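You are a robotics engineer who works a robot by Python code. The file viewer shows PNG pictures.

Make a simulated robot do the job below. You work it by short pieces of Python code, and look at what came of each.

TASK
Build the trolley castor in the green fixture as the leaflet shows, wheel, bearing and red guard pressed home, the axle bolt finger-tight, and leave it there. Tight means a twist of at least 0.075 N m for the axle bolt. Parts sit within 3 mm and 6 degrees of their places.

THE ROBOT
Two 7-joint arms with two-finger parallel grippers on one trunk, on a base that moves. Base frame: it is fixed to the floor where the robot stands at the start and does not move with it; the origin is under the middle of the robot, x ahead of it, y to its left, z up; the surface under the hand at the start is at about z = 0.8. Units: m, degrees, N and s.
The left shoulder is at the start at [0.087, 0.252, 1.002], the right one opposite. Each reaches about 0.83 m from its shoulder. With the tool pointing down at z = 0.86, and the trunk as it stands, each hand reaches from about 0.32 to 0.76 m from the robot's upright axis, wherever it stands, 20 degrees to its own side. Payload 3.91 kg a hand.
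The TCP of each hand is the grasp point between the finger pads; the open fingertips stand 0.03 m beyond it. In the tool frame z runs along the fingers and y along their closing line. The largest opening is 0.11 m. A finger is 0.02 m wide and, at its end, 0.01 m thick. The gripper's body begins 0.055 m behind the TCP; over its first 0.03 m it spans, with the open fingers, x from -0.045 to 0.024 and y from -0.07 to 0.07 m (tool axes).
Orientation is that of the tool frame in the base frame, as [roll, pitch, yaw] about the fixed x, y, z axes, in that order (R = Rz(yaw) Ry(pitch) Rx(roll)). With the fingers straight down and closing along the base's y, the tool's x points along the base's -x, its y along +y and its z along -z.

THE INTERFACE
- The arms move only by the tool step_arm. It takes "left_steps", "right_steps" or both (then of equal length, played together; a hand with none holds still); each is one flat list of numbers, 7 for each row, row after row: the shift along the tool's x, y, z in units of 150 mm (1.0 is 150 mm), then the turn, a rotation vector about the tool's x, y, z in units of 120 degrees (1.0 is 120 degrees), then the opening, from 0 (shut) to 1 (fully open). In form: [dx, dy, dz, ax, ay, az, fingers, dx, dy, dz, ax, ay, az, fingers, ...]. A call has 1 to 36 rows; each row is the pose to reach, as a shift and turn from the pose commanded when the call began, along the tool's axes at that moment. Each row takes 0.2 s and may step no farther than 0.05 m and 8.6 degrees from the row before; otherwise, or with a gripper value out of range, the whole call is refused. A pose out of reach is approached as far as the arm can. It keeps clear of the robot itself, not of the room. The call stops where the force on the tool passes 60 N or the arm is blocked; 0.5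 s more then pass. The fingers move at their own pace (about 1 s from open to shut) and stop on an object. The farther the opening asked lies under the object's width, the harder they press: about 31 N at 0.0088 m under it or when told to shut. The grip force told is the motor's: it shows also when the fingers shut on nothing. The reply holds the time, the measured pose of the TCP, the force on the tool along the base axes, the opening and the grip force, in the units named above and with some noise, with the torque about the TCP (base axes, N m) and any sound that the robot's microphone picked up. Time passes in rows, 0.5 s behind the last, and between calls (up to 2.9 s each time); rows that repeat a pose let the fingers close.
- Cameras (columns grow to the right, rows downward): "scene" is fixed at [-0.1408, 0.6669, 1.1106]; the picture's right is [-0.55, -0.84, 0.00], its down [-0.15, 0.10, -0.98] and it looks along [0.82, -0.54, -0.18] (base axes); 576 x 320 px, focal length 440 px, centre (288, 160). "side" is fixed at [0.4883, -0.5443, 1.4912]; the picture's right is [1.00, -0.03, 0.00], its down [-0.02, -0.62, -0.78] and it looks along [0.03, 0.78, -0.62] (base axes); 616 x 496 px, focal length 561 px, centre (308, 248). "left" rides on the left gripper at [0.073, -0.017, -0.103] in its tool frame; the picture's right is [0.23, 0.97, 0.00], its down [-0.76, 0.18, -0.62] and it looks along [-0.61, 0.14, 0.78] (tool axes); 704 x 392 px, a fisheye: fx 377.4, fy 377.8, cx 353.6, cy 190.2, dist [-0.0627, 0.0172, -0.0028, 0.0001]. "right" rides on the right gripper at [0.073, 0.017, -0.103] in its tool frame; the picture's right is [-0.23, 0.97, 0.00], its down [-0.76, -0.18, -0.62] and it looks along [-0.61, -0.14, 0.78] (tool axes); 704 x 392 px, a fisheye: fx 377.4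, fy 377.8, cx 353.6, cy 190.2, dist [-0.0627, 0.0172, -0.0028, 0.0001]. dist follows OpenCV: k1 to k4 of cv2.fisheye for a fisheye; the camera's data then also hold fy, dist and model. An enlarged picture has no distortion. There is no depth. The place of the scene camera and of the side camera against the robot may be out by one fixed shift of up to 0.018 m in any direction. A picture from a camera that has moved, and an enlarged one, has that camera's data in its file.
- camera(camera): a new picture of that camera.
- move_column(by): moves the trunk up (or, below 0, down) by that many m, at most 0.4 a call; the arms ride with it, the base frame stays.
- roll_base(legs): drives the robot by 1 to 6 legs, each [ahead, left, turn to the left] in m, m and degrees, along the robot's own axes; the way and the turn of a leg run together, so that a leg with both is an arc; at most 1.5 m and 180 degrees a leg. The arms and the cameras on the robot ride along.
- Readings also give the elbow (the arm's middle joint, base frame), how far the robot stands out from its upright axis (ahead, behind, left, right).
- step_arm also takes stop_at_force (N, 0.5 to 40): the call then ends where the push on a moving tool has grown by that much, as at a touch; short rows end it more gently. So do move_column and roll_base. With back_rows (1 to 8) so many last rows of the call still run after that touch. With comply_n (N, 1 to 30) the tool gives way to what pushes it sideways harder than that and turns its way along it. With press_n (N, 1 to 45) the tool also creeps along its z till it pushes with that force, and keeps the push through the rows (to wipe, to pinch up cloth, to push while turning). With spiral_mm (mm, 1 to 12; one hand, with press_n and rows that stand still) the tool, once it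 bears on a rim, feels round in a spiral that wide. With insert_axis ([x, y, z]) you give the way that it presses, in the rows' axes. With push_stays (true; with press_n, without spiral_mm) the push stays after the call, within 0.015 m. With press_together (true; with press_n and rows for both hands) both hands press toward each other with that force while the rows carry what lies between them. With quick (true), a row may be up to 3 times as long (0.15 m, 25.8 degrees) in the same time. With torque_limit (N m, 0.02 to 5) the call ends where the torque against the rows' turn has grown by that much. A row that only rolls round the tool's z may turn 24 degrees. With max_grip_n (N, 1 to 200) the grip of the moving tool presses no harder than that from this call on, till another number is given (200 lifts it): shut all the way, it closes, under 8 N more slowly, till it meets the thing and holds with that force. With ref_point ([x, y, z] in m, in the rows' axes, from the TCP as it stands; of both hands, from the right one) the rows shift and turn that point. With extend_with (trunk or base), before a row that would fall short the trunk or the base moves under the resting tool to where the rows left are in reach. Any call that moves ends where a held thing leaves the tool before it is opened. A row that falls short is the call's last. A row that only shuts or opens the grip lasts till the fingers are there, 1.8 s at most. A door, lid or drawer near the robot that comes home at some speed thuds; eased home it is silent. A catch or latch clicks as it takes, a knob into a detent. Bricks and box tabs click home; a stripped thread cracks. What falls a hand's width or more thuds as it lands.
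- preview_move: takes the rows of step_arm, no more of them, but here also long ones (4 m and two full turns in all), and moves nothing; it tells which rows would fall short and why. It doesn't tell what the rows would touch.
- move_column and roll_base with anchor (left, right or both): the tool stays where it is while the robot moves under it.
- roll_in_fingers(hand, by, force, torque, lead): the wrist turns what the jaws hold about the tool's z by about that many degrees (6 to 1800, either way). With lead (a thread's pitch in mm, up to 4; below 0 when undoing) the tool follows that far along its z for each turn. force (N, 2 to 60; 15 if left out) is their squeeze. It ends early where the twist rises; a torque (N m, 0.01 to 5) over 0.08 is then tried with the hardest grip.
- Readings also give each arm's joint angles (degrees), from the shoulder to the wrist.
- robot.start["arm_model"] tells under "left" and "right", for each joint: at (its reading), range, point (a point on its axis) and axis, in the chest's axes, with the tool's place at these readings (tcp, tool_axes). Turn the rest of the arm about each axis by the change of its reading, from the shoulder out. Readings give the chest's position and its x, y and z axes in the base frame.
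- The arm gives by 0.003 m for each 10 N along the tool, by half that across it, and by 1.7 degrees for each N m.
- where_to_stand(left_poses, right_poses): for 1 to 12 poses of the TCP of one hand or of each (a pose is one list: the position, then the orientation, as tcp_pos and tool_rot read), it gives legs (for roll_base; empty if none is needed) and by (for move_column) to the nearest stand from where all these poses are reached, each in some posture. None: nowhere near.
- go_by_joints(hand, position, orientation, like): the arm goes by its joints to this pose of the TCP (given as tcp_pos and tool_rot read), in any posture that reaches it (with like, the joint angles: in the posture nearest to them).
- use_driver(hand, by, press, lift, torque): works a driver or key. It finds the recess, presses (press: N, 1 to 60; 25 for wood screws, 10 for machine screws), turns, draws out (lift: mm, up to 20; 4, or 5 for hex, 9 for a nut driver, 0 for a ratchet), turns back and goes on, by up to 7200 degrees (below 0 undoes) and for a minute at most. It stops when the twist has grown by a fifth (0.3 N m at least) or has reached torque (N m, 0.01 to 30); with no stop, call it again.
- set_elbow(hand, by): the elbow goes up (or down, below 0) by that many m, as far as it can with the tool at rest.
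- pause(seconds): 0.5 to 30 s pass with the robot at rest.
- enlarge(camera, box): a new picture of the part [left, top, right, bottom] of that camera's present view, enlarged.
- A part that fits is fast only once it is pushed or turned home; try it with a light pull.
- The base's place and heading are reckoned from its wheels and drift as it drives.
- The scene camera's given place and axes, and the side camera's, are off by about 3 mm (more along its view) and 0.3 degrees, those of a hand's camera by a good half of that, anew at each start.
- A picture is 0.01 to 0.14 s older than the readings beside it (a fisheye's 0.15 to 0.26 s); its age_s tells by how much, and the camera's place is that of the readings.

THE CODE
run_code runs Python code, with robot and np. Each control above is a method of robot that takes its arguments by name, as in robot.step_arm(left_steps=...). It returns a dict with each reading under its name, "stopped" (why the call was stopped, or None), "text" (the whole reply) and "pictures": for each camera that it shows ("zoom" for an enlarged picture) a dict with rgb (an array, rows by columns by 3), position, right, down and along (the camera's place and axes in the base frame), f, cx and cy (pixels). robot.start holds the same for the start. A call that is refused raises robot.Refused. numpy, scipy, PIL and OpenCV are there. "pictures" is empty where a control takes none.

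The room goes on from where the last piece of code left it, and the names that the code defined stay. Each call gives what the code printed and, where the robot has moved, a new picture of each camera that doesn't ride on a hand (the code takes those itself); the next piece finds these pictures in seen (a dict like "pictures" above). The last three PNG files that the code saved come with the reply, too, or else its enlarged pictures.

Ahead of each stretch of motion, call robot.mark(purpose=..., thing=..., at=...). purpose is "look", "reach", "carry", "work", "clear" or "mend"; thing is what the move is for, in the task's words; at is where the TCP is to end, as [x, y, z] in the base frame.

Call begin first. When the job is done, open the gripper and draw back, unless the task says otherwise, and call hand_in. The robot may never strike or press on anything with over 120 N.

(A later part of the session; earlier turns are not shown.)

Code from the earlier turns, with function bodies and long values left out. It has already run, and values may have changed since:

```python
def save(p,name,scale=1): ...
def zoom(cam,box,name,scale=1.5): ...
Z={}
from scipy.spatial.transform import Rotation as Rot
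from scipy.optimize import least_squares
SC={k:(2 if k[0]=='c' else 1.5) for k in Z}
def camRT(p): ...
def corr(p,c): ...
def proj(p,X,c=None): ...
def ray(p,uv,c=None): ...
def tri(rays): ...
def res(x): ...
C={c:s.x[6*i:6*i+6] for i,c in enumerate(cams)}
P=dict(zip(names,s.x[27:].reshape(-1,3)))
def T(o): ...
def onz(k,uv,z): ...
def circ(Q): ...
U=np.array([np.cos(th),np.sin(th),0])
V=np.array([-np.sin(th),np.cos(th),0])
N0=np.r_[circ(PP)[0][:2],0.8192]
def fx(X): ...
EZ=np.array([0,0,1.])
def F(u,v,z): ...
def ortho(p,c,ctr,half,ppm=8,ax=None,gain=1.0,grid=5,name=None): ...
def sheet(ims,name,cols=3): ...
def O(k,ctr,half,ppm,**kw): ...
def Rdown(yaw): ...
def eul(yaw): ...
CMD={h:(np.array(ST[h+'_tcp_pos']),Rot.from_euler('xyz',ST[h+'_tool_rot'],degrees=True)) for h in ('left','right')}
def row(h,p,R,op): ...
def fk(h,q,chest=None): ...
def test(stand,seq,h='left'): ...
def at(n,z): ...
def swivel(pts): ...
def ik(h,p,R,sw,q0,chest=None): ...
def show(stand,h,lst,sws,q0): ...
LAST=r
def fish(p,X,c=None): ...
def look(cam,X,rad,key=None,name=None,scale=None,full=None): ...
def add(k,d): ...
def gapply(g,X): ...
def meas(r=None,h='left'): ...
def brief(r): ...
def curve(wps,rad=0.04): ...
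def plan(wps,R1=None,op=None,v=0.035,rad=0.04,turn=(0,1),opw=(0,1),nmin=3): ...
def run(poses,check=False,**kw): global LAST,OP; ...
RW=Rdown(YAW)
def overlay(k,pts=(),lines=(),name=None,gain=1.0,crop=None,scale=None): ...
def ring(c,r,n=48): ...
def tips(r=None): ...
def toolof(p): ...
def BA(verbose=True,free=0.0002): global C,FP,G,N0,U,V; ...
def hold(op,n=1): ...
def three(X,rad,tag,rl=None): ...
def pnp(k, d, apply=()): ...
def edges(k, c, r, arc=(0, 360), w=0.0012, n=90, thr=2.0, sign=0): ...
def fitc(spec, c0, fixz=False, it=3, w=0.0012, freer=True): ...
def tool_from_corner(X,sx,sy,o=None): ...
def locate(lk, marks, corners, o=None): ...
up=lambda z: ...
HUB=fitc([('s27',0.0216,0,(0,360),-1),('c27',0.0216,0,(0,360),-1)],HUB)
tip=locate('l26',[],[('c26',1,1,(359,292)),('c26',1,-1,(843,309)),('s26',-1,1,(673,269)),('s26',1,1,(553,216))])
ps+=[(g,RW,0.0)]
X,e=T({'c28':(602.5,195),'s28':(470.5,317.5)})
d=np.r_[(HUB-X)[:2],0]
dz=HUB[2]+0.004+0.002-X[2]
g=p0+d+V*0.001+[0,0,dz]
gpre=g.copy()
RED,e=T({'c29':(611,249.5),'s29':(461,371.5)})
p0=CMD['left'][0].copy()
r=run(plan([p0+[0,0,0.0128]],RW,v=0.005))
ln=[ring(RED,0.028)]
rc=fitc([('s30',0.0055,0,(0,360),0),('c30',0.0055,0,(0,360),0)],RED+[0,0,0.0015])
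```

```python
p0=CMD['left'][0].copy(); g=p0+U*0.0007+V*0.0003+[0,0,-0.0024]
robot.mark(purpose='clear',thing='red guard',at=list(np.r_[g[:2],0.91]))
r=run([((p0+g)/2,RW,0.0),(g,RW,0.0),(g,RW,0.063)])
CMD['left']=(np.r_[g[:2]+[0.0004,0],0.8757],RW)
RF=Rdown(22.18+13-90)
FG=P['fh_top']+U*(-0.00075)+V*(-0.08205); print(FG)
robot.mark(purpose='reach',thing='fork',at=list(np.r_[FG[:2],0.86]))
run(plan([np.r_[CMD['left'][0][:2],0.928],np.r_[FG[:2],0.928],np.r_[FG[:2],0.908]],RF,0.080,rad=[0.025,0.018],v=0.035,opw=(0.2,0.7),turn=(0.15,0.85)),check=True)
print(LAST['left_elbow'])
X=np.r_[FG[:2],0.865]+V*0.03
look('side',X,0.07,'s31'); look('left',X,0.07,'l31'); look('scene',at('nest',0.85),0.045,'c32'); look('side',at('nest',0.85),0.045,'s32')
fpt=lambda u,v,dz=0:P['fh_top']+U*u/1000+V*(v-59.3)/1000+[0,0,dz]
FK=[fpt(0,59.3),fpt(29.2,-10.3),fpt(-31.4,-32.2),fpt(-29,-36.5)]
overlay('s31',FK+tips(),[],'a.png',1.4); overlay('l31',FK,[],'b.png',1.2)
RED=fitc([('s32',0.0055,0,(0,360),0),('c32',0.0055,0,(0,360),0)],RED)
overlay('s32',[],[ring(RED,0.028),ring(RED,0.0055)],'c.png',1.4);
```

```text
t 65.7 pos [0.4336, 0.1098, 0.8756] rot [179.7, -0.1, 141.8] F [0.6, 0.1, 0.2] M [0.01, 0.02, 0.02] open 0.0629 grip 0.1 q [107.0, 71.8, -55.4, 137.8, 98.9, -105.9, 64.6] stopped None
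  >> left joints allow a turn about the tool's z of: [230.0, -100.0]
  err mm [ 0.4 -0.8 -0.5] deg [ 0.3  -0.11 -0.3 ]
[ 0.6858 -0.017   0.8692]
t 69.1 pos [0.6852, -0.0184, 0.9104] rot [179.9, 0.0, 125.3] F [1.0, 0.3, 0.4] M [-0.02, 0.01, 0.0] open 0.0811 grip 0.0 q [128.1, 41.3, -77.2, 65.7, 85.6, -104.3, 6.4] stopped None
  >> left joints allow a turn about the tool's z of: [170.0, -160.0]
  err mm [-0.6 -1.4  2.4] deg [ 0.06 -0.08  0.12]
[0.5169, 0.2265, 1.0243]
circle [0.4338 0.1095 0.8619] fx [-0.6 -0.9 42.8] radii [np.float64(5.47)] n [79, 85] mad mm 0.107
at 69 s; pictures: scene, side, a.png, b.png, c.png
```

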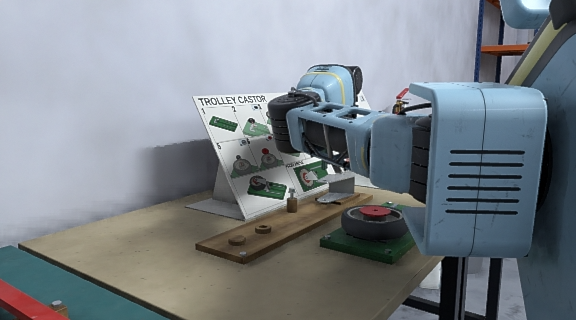

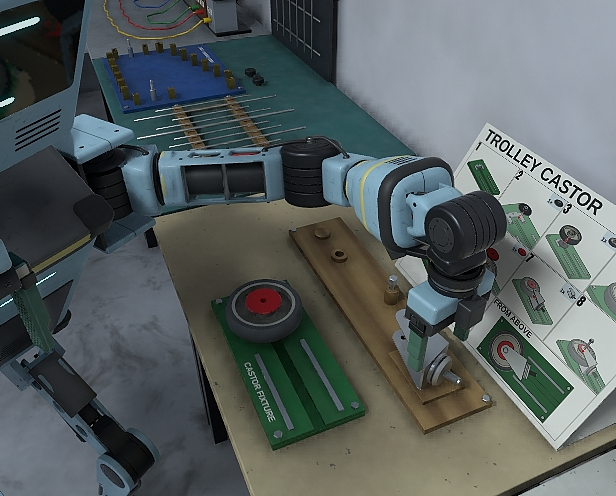

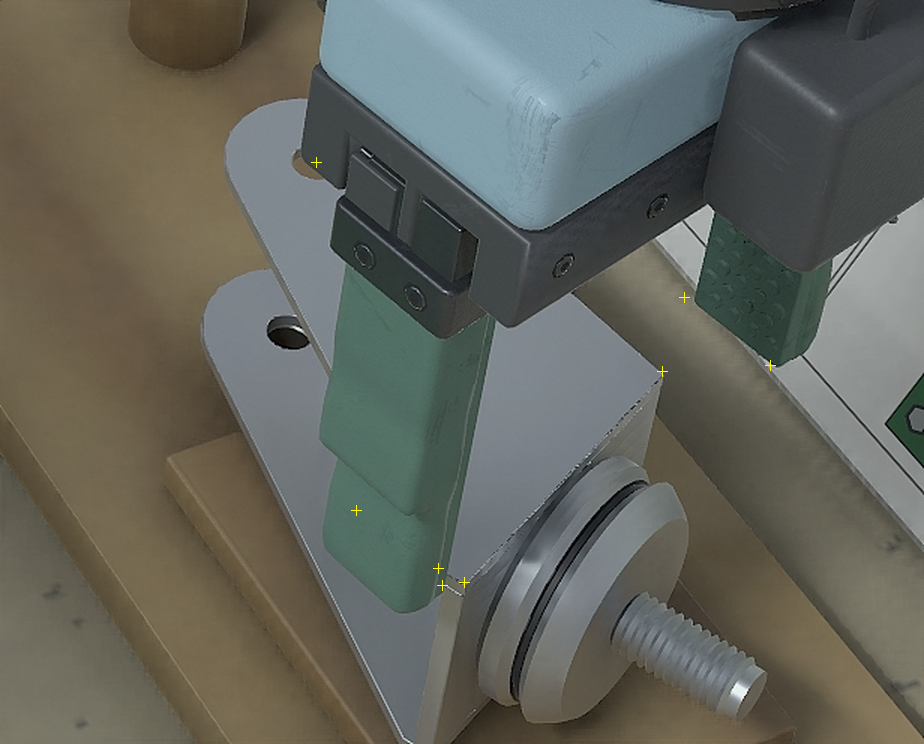

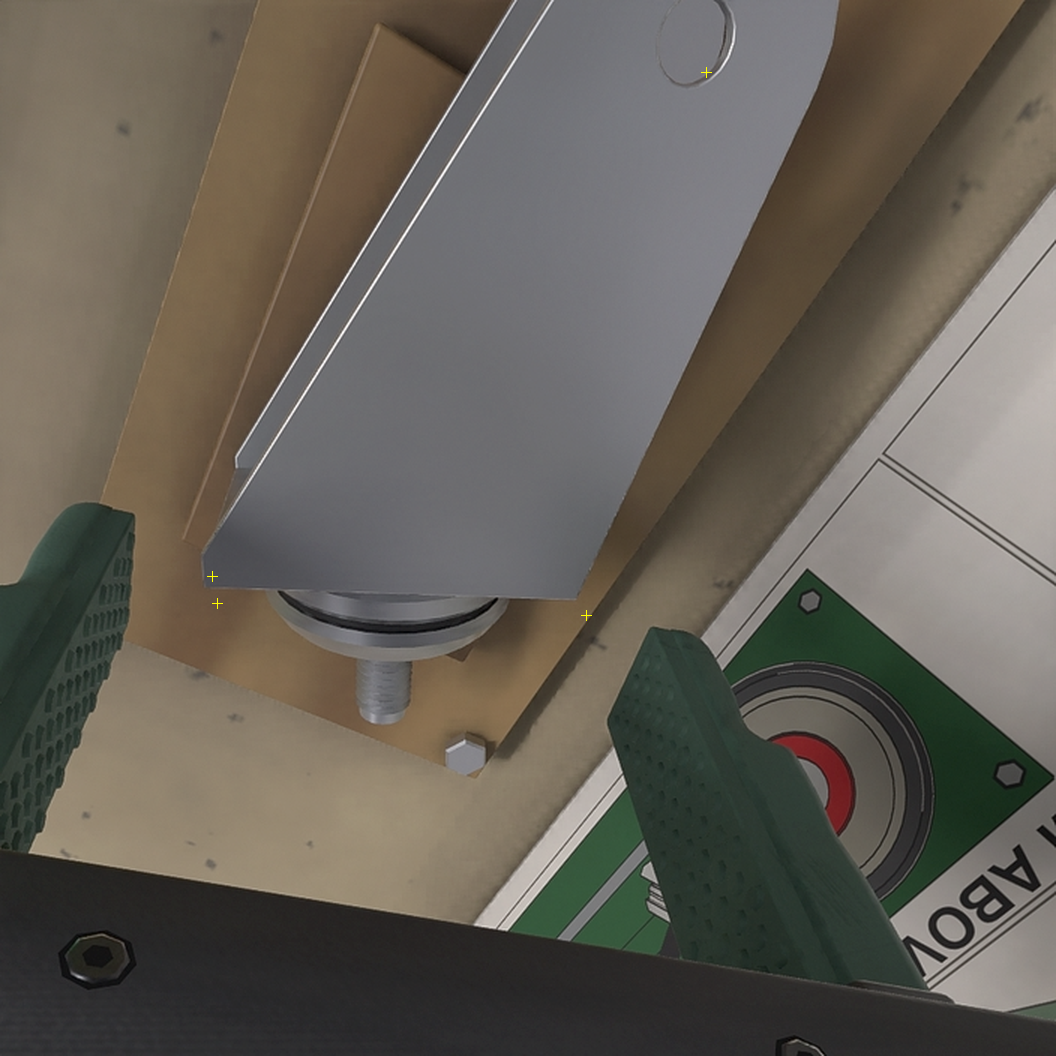

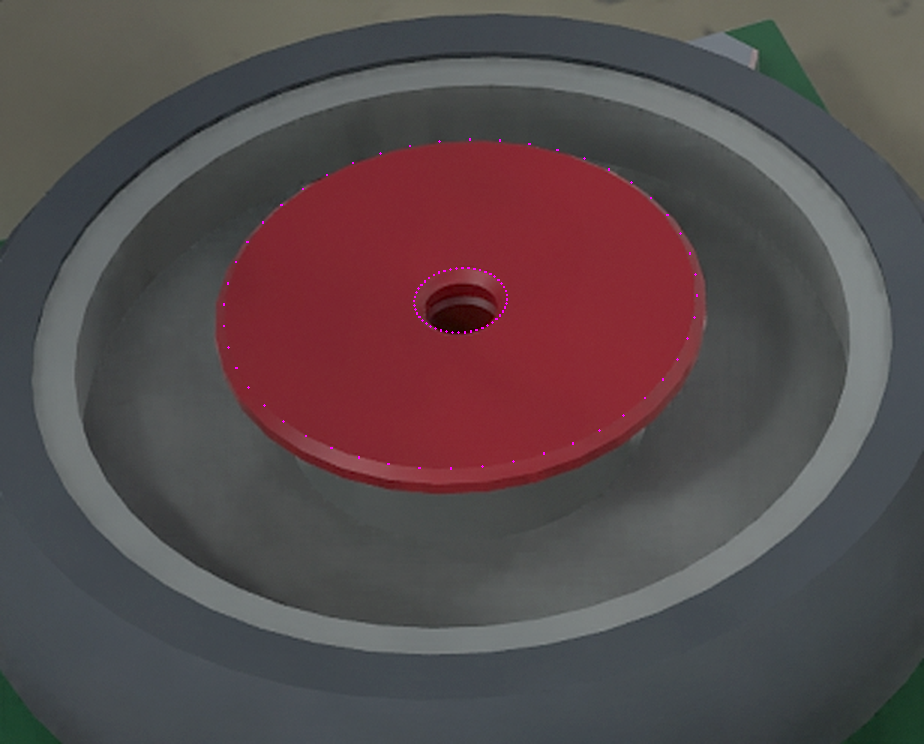

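```python
c_r=onz('s31',(662,373),0.8692); c_l=onz('s31',(463,596),0.8692); print(fx(c_r)-fx(P['fh_top']),fx(c_l)-fx(P['fh_top']))
tip=locate('l31',[('fh_top',(696,41)),(c_r,(577,599)),(FK[3],(205,587)),('bb2',(465,758))],[('s31',-1,1,(779,368)),('s31',1,1,(696,300))])
a,b=toolof(Z['l31']); d=tip-b.apply([0,0,0.03])-a
for n,uv in (('hole',(696,41)),('right',(577,599)),('left',(203,558)),('left back',(205,587))):
    t,dd=ray(Z['l31'],np.array(uv)/1.5,C['l']); t=t+d; X=t+dd*(0.8692-t[2])/dd[2]; print(n,'tool',b.inv().apply(X-tip)*1000,'fx',fx(X))
print((FG-tip)*1000)
```

```text
[ 29.  -69.8   0. ] [-30.8 -98.3   0. ]
true tcp [ 0.6867 -0.0183  0.9087] tip [ 0.6868 -0.0182  0.8787] cmd [ 0.6858 -0.017   0.908 ] res [ 0.6  0.7 -0.4  0.6 -0.1  0.1  0.3 -1.   0.6 -0.8  0.6  0.9]
hole tool [81.4097 19.013   9.737 ] fx [ 185.6 -131.1   50.1]
right tool [ 6.9912 31.6185  9.6516] fx [ 214.7 -200.7   50.1]
left tool [ -0.1098 -31.713    9.3801] fx [ 154.7 -222.    50.1]
left back tool [ -5.3488 -30.7912   9.3742] fx [ 156.7 -226.9   50.1]
[-1.0531  1.2397 -9.4973]
at 69 s; pictures: none, as the robot has not moved
```

```python
g=CMD['left'][0]+np.r_[(FG-tip)[:2],0.830-tip[2]]; GF=g.copy()
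ps=plan([g+[0,0,0.035],g],RF,v=0.018,rad=0.01); ps+=[(g,RF,0.0)]
r=run(ps)
assert 0.057<r['left_opening']<0.066
tg=F(-1.2,-171,g[2]+0.008)
robot.mark(purpose='carry',thing='fork',at=list(F(-1,-83,0.856)))
run(plan([g+[0,0,0.032],np.r_[tg[:2],g[2]+0.032],tg],RF,rad=[0.02,0.016],v=0.028),check=True)
print(LAST['left_elbow'])
X=F(0,-115,0.84)
look('side',X,0.08,'s33'); look('left',F(0,-120,0.85),0.085,'l33'); look('right',X,0.07,'r33')
overlay('s33',[],[],'a.png',1.4); overlay('l33',[],[],'b.png',1.2); overlay('r33',[],[],'c.png',1.5);
```

```text
t 71.3 pos [0.6829, -0.016, 0.8594] rot [179.8, 0.0, 125.3] F [0.0, -0.9, 0.0] M [0.02, -0.02, 0.0] open 0.0638 grip 30.9 q [125.2, 43.3, -80.2, 69.0, 86.0, -98.9, 7.8] stopped None
  >> left joints allow a turn about the tool's z of: [180.0, -160.0]
  err mm [-1.8 -0.2  0.1] deg [ 0.12 -0.16  0.12]
t 74.3 pos [0.4965, -0.0487, 0.8664] rot [179.9, 0.1, 125.3] F [0.3, -0.2, -4.2] M [-0.03, 0.0, 0.0] open 0.0635 grip 30.7 q [124.1, 45.8, -78.8, 107.8, 92.0, -100.1, 44.4] stopped None
  >> left joints allow a turn about the tool's z of: [210.0, -120.0]
  err mm [-0.9 -0.5 -0.9] deg [-0.02 -0.14  0.12]
[0.514, 0.2524, 0.9993]
at 74 s; pictures: scene, side, a.png, b.png, c.png
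```

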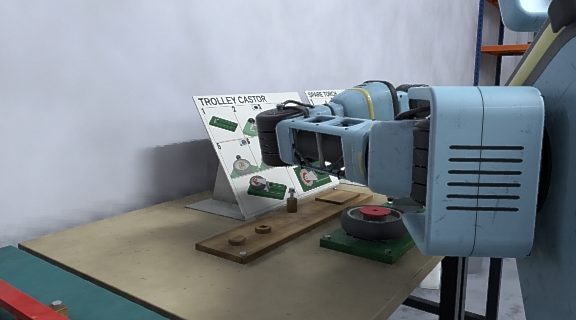

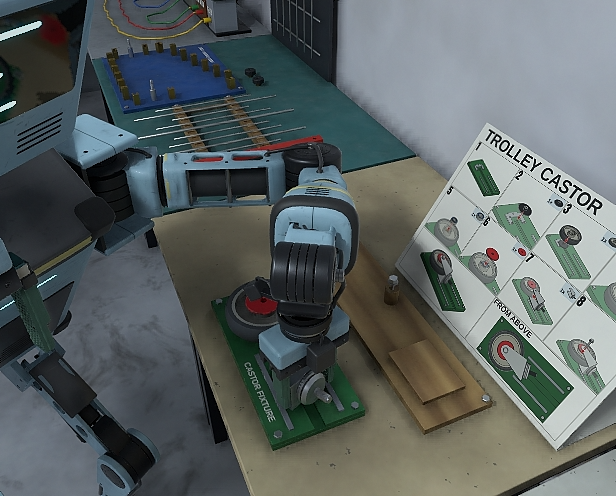

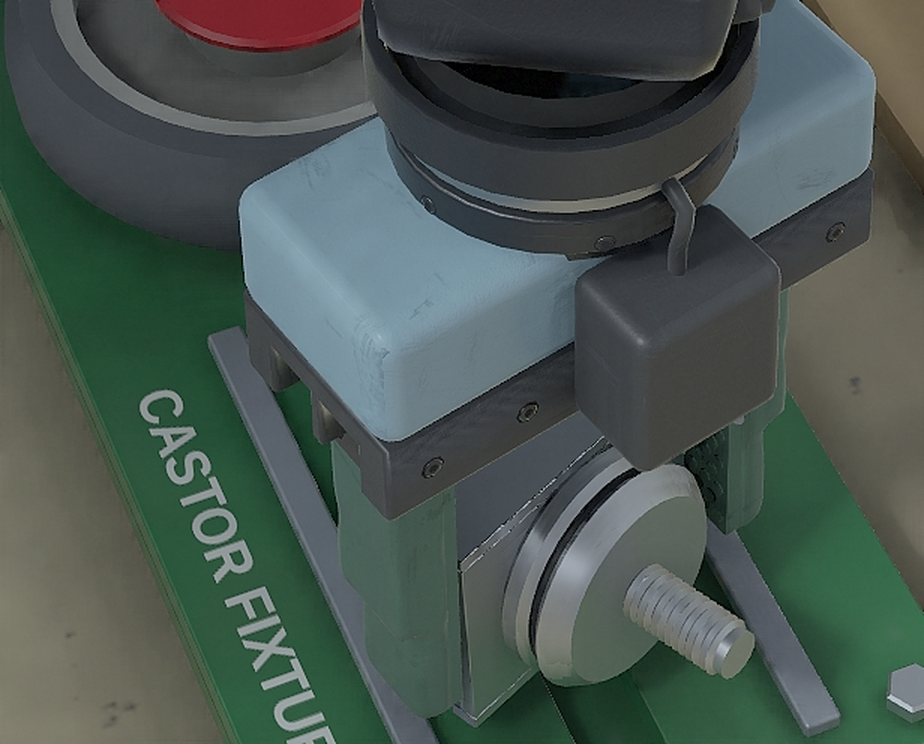

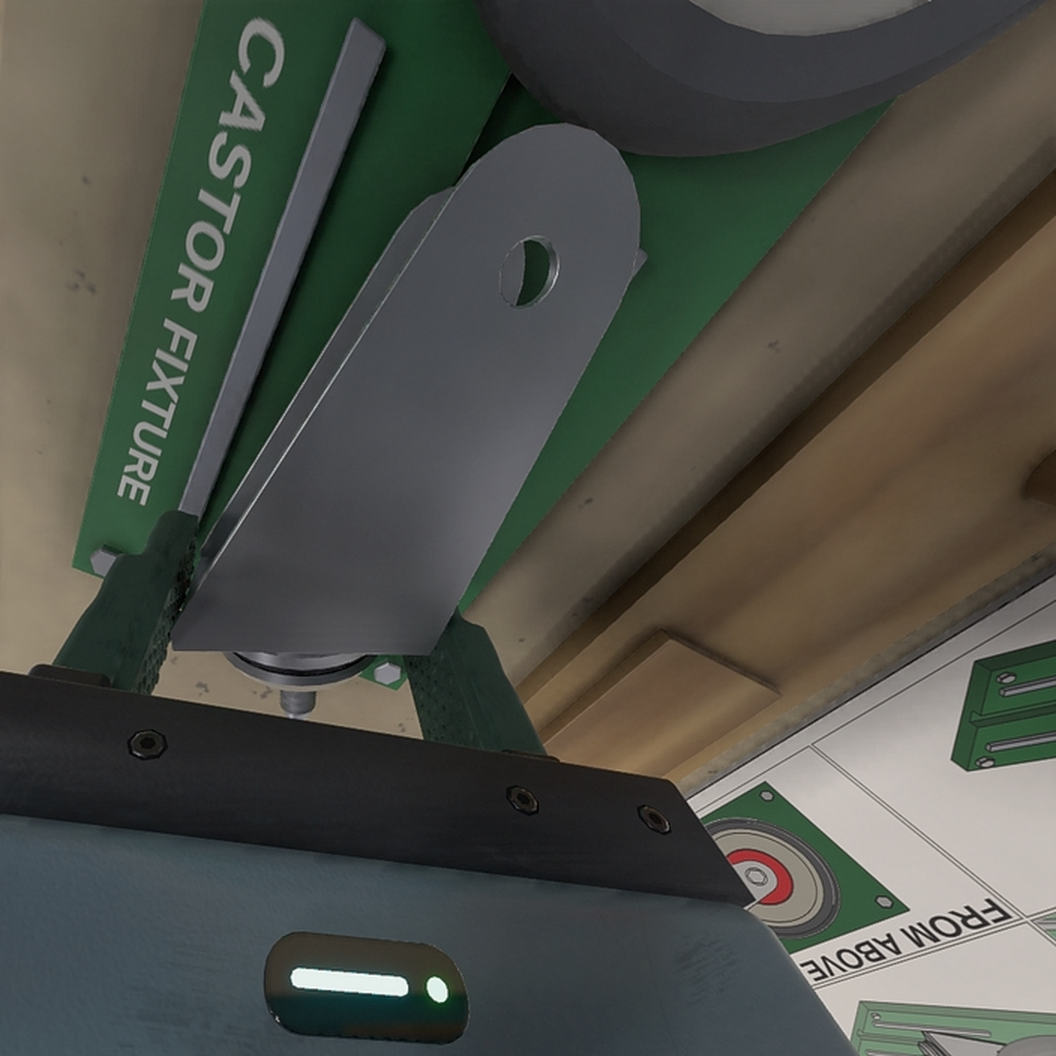

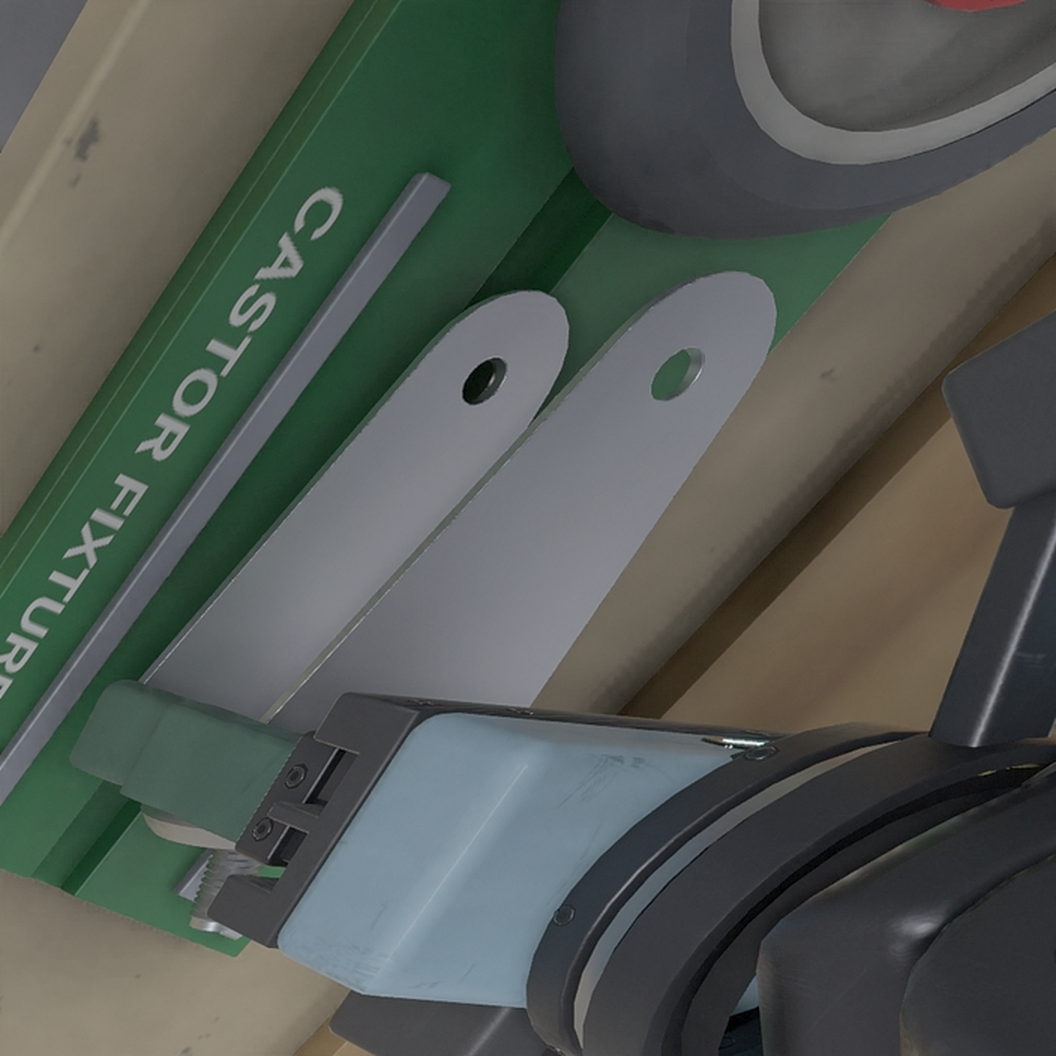

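```python
def fixr(k):
    for a in ('position','right','down','along'): Z[k][a]=Z['r4'][a]
fixr('r33')
print('rail in r4',fx(onz('r4',(380,228),0.8191)),fx(onz('r4',(395,235),0.8191)),'in r33',fx(onz('r33',(428,172),0.8191)),fx(onz('r33',(452,186),0.8191)),'side',fx(onz('s33',(207,337),0.8191)),fx(onz('s33',(238,326),0.8191)))
P['padc'],e=T({'s3':(163,358),'c2':(843,318)}); print(fx(P['padc']))
P['railo']=F(-42,-67,0.8191); P['raili']=F(-35,-67,0.8191)
pnp('l33',{'railo':(353,21),'raili':(379,45),'fD':(103,563),'fC':(388,674),'padc':(663,634)})
FM={'ht':(0,0,0),'hb':(0,0,-46.7),'rt':(29.1,-69.6,0),'lt':(-28.9,-95.8,0),'lb':(-28.9,-95.8,-49.7)}
def forkfit(ob,x0):
    def W(x,n):
        B=np.array([U,V,EZ]).T; return N0+B@(x[:3]+Rot.from_rotvec(np.radians(x[3:])).apply(FM[n]))/1000
    s=least_squares(lambda x:np.concatenate([proj(Z[k],W(x,n),C[k[0]])[0]-np.array(uv)/SC[k] for k,n,uv in ob]),x0)
    print('fork hole (u,v,z)',s.x[:3],'rot (nose-up,roll,yaw)',s.x[3:],'res',np.round(s.fun,1)); return s.x
forkfit([('s3','ht',(287,113)),('s3','lt',(410,466)),('s3','lb',(383,611)),('s3','rt',(574,289)),('r4','ht',(747,630)),('r4','hb',(633,600)),('c2','ht',(653,66)),('c2','hb',(650,291))],[185,-131,50,0,0,0])
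fk1=forkfit([('s33','lt',(463,573)),('s33','lb',(475,727)),('l33','ht',(529,272)),('l33','rt',(431,652)),('l33','lt',(172,650)),('r33','ht',(677,374)),('r33','hb',(484.5,381))],[0,-88,56,0,0,0])
```

```text
rail in r4 [-41.6 -66.7  -0. ] [-34.4 -66.5  -0. ] in r33 [-41.4 -65.7  -0. ] [-34.1 -65.8  -0. ] side [-42.  -66.8  -0. ] [-34.7 -66.6  -0. ]
[ 149.6 -146.3   -0. ]
pnp l33 shift [ 0.6143 -1.0896  3.7224] deg [-0.0133  0.1154  0.007 ] res [-2.1 -0.1  0.3  0.   1.4  0.1 -2.5 -0.9  1.5  2.8]
true tool [ 0.4983 -0.0488  0.8704] [179.7632  -0.0642 125.3947]
fork hole (u,v,z) [ 185.6068 -131.0829   50.0409] rot (nose-up,roll,yaw) [ 0.5777 -0.3426  0.2634] res [-0.   0.7  0.7 -0.9 -0.6  1.1 -0.5 -0.3  0.   0.3  0.5  0.1  0.5 -0.2 -1.  -0. ]
fork hole (u,v,z) [ -1.5668 -90.774   55.5518] rot (nose-up,roll,yaw) [-1.4974 -1.2855  1.1504] res [-0.3 -6.9  1.  -2.6 -6.3  2.8 -2.7 -3.1  2.7 -4.8 -0.7  3.5  2.5 -0.9]
at 74 s; pictures: none, as the robot has not moved
```

```python
look('side',F(-5,-185,0.845),0.045,'s34'); look('right',F(-10,-150,0.83),0.10,'r34'); fixr('r34'); look('scene',F(0,-90,0.86),0.04,'c34')
overlay('s34',[],[],'a.png',1.5); overlay('r34',[P['fD'],P['fC'],P['railo'],P['padc']],[],'b.png',1.5); overlay('c34',[F(0,-89,0.8755)],[],'c.png',1.5)
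a,b=toolof(Z['l33'])
for n,uv in (('hole',(529,272)),('right',(431,652)),('left back',(172,650))):
    t,dd=ray(Z['l33'],np.array(uv)/1.5,C['l']); t=b.inv().apply(t-a); dd=b.inv().apply(dd); print(n,(t+dd*(-0.0095-t[2])/dd[2])*1000)
```

```text
hole [79.6816 16.8612 -9.5   ]
right [ 5.922  31.6242 -9.5   ]
left back [ -8.2887 -31.0593  -9.5   ]
at 74 s; pictures: a.png, b.png, c.png
```

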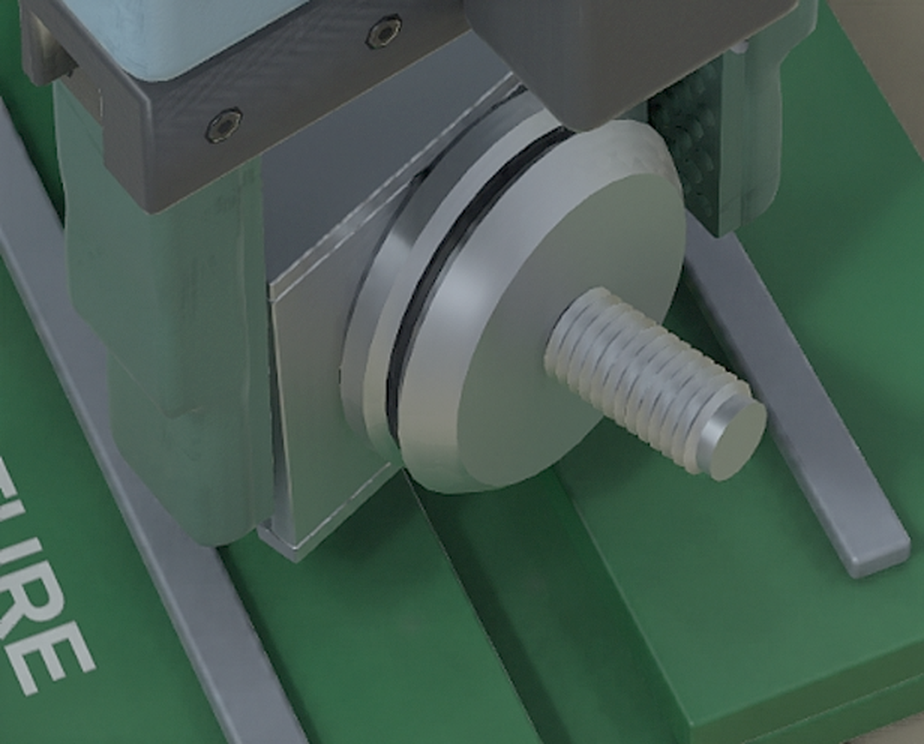

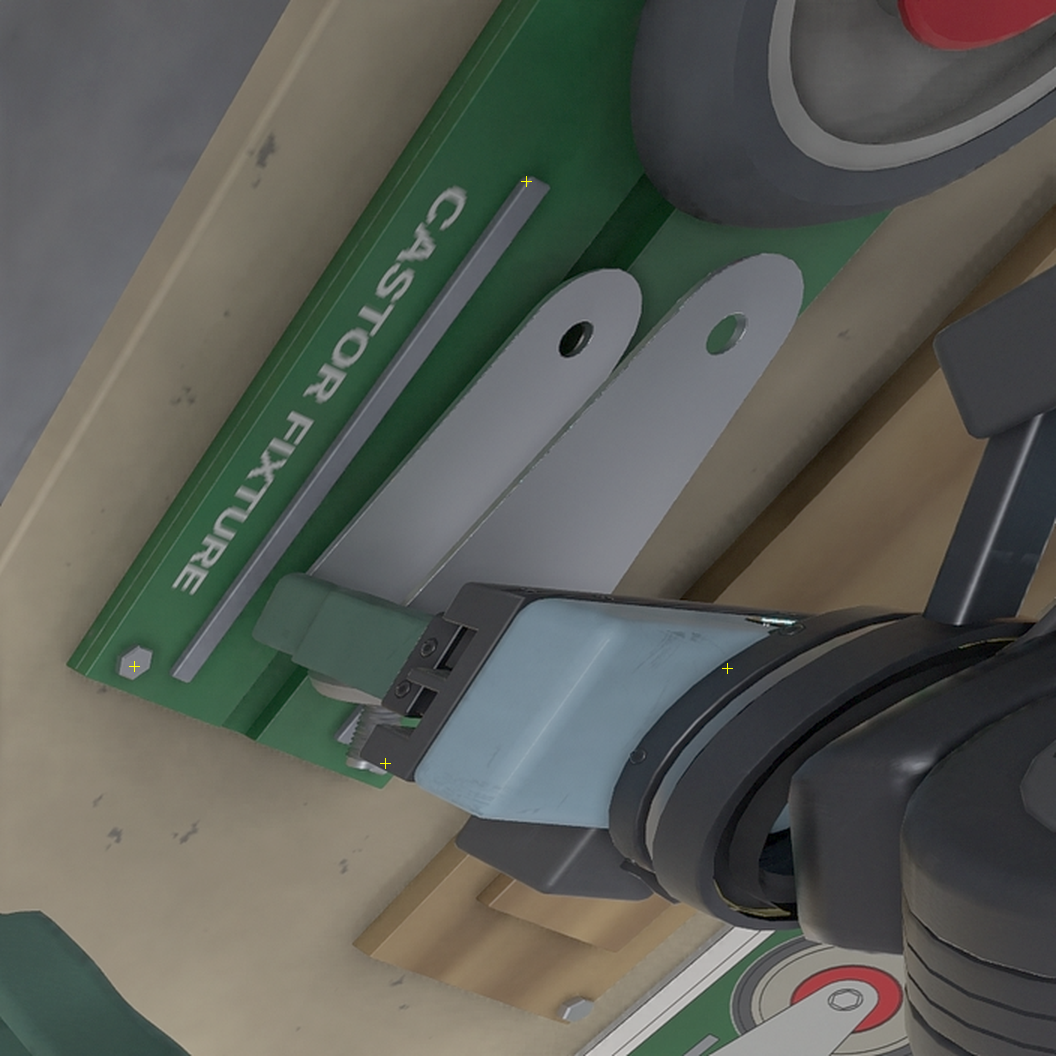

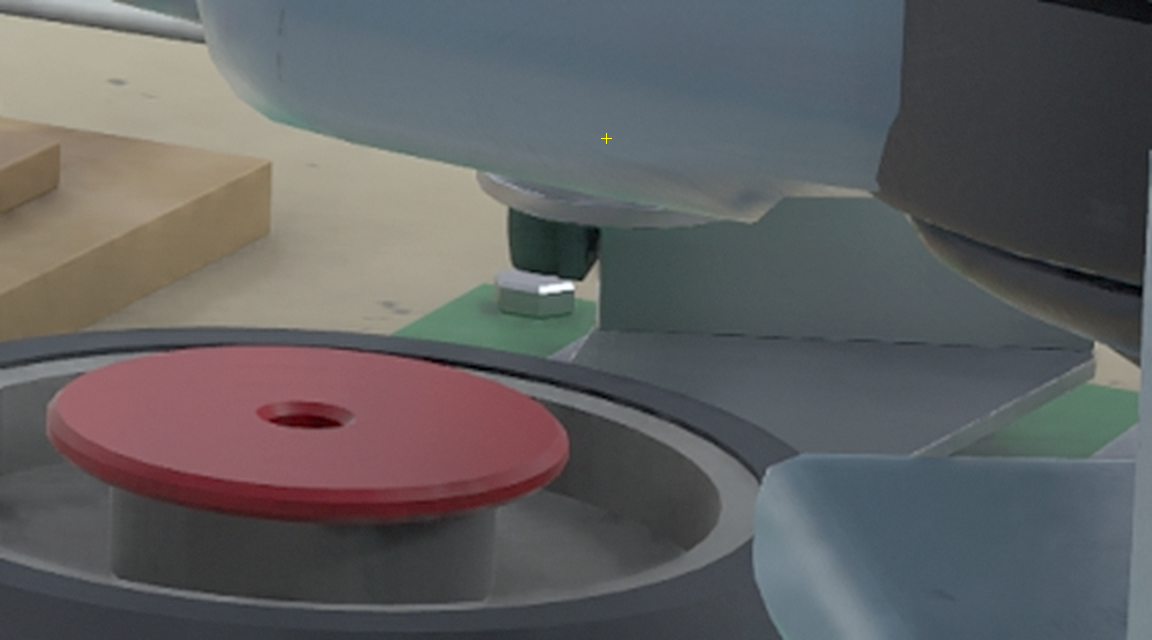

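```python
H0=fx(P['fh_top'])
for n,uv in (('rib',(700,204)),('lib',(999,217))): FM[n]=tuple(fx(onz('c2',uv,P['fh_bot'][2]))-H0); print(n,FM[n])
X,e=T({'s3':(648,554),'r3':(327,744)}); FM['stem']=tuple(fx(onz('s3',(648,554),0.8443))-H0); print(FM['stem'])
Z['r34']['position']=Z['r4']['position']-0.0003*U-0.0008*V; Z['r33']['position']=Z['r34']['position']
ob=[('s34','lt',(275,301)),('s34','lb',(297,562)),('s34','stem',(738,440)),('c34','rib',(599,330)),('c34','lib',(1094,352)),('r33','ht',(677,374)),('r33','hb',(484.5,381))]
fk1=forkfit(ob,fk1)
def FW(x,q): return N0+np.array([U,V,EZ]).T@(x[:3]+Rot.from_rotvec(np.radians(x[3:])).apply(q))/1000
def tipring(x,dz,r=17): return [FW(x,[r*np.cos(a),r*np.sin(a),dz]) for a in np.linspace(0,np.pi,20)]
overlay('c34',[],[tipring(fk1,0),tipring(fk1,-3)],'a.png',1.5)
overlay('r33',[],[tipring(fk1,0),tipring(fk1,-46.7)],'b.png',1.5)
print('nut',fx(FW(fk1,[0,0,-56])),'lb',fx(FW(fk1,FM['lb'])),'rb',fx(FW(fk1,[29.1,-69.6,-49.7])))
```

```text
rib (np.float64(27.200000000000017), np.float64(-66.5), np.float64(-46.800000000000004))
lib (np.float64(-30.399999999999977), np.float64(-94.20000000000002), np.float64(-46.800000000000004))
(np.float64(17.200000000000017), np.float64(-120.5), np.float64(-24.900000000000002))
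fork hole (u,v,z) [ -3.5434 -91.7605  56.3174] rot (nose-up,roll,yaw) [-1.0359 -1.4739  1.9518] res [-1.1 -2.9 -0.1  0.9  1.4  0.9  0.6 -1.  -0.9  0.8 -2.9  2.3  1.6 -3.1]
nut [ -2.1 -92.7   0.3] lb [ -27.9 -189.4    7.7] rb [  29.2 -161.2    8.7]
at 74 s; pictures: a.png, b.png
```

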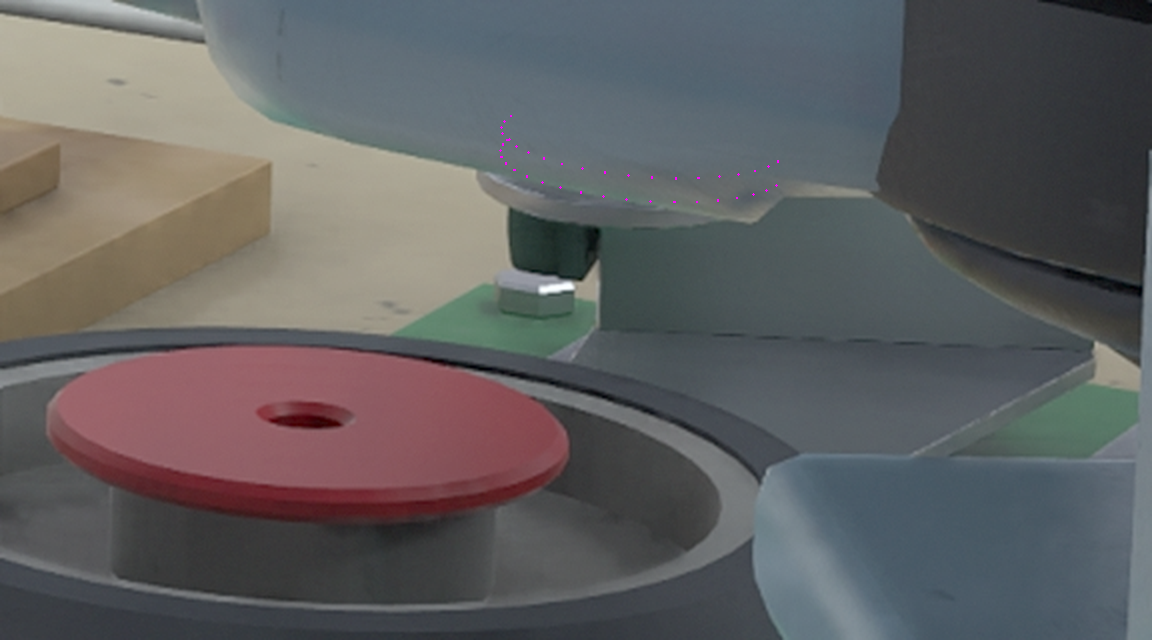

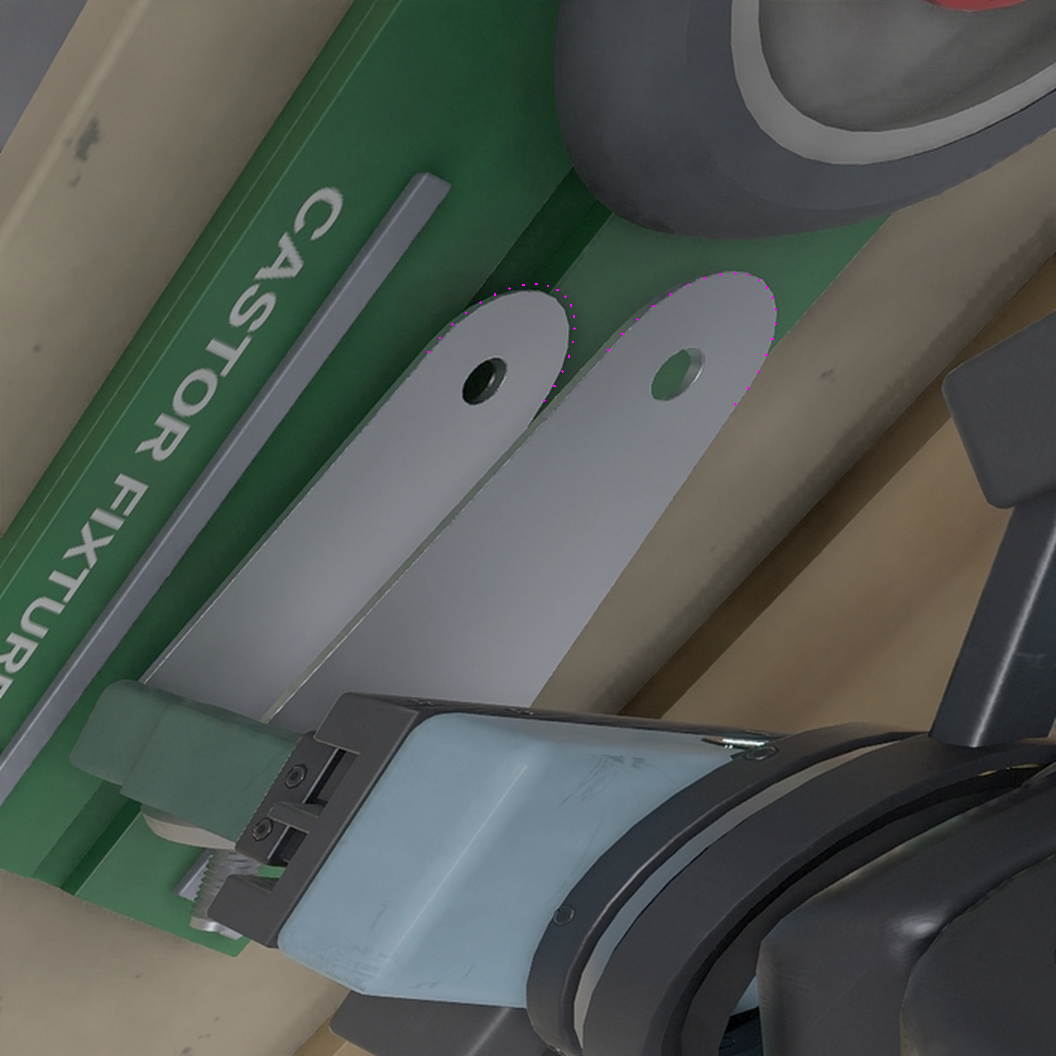

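```python
def forkfit2(ob,x0,sil=None):
    def f(x):
        r=[proj(Z[k],FW(x[:6],FM[n])+(EZ*x[6]/1000 if k[0] in 'lr' else 0),C[k[0]])[0]-np.array(uv)/SC[k] for k,n,uv in ob]
        if sil:
            k,xl,yb=sil; uv=proj(Z[k],np.array(tipring(x[:6],-3,16.9)),C[k[0]]); r.append([uv[:,0].min()-xl/SC[k],uv[:,1].max()-yb/SC[k]])
        return np.r_[np.concatenate(r),x[6]/5]
    s=least_squares(f,np.r_[x0,0]); x=s.x[:6]
    print('hole',x[:3],'rot (nose-up,roll,yaw)',x[3:],'dz',s.x[6],'res',np.round(s.fun,1))
    print('nut',fx(FW(x,[0,0,-56])),'tip',fx(FW(x,[0,17,-49.7])),'lb',fx(FW(x,FM['lb'])),'rb',fx(FW(x,[29.1,-69.6,-49.7]))); return x
fa=forkfit2(ob[:5],fk1,('c34',477,227))
fb=forkfit2(ob,fk1,('c34',477,227))
fc=forkfit2(ob+[('l33','ht',(529,272)),('l33','rt',(431,652)),('l33','lt',(172,650))],fk1,('c34',477,227))
print([ (k,Z[k]['age_s']) for k in ('s34','c34','r33','l33')])
```

```text
hole [ -1.3299 -91.4057  53.647 ] rot (nose-up,roll,yaw) [-2.4683 -1.6141  0.7288] dz 0.0 res [-2.6 -6.1  1.8  2.8  1.1  2.9 -0.7  0.6 -1.7  1.9  2.7 -1.6  0. ]
nut [  0.3 -93.8  -2.3] tip [ -0.1 -76.6   3.3] lb [ -27.6 -189.6    7.3] rb [  30.  -162.7    7.8]
hole [ -1.6405 -91.1703  53.6301] rot (nose-up,roll,yaw) [-2.3947 -1.5165  0.9461] dz 1.257550633223848 res [-2.5 -6.5  1.3  2.3  0.9  2.  -0.9  1.6 -1.9  2.4 -0.9  2.2  1.   0.6  3.5 -1.2  0.3]
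nut [ -0.1 -93.5  -2.3] tip [ -0.6 -76.3   3.3] lb [ -27.7 -189.4    7.3] rb [  29.9 -162.3    7.7]
hole [ -1.5796 -90.9436  53.2629] rot (nose-up,roll,yaw) [-2.585  -1.2888  1.0069] dz 2.460600955171151 res [-2.1 -8.   1.   1.9  0.9  1.1 -0.9  2.6 -1.9  2.2  2.5  1.5  2.9  0.3 -6.6  3.6 -2.7 -0.5  0.9 -1.7  2.9  0.5  0.5]
nut [ -0.3 -93.5  -2.7] tip [ -0.7 -76.2   2.9] lb [ -27.7 -189.4    7.3] rb [  29.8 -162.2    7.4]
[('s34', 0.111), ('c34', 0.063), ('r33', 0.193), ('l33', 0.228)]
at 74 s; pictures: none, as the robot has not moved
```

```python
ob[0]=('s34','lt',(271,286))
fb=forkfit2(ob,fk1,('c34',477,227))
p0=CMD['left'][0].copy(); RF2=Rdown(22.18+13-90-0.9)
g=p0+[0,0,-0.0112]+V*0.003
r=run(plan([g],RF2,v=0.003,turn=(0.45,1)))
def forkpics(tag,v):
    look('side',F(-5,v-95,0.84),0.045,'s'+tag); look('right',F(-5,v-20,0.84),0.06,'r'+tag); look('scene',F(0,v,0.855),0.04,'c'+tag)
    for a in ('position','right','down','along'): Z['r'+tag][a]=Z['r34'][a]
    x=np.array([0,v,46.8,0,0,0]); pts=[FW(x,q) for q in FM.values()]; ln=[tipring(x,0),tipring(x,-46.7)]
    for k,n in zip('csr','abc'): overlay(k+tag,pts,ln,n+'.png',1.5)
forkpics('35',-88)
```

```text
hole [ -1.1596 -90.8428  53.4073] rot (nose-up,roll,yaw) [-2.8135 -1.1692  0.7068] dz 0.9775042648508353 res [-0.6 -1.1 -0.2  0.  -0.2 -0.1 -0.4  1.1 -1.2  0.2 -0.2  1.5  0.2  0.8  1.2 -0.2  0.2]
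nut [ -0.  -93.6  -2.5] tip [ -0.3 -76.3   2.9] lb [ -27.9 -189.3    7.9] rb [  29.8 -162.4    7.8]
t 75.6 pos [0.4963, -0.0453, 0.8555] rot [179.8, -0.3, 124.3] F [-0.2, -0.1, -2.4] M [0.07, -0.01, -0.04] open 0.0635 grip 30.1 q [122.9, 46.3, -79.2, 108.5, 91.1, -99.4, 43.6] stopped None
  >> left joints allow a turn about the tool's z of: [210.0, -130.0]
  err mm [-0.   0.2 -0.6] deg [0.36 0.   0.02]
at 76 s; pictures: scene, side, a.png, b.png, c.png
```

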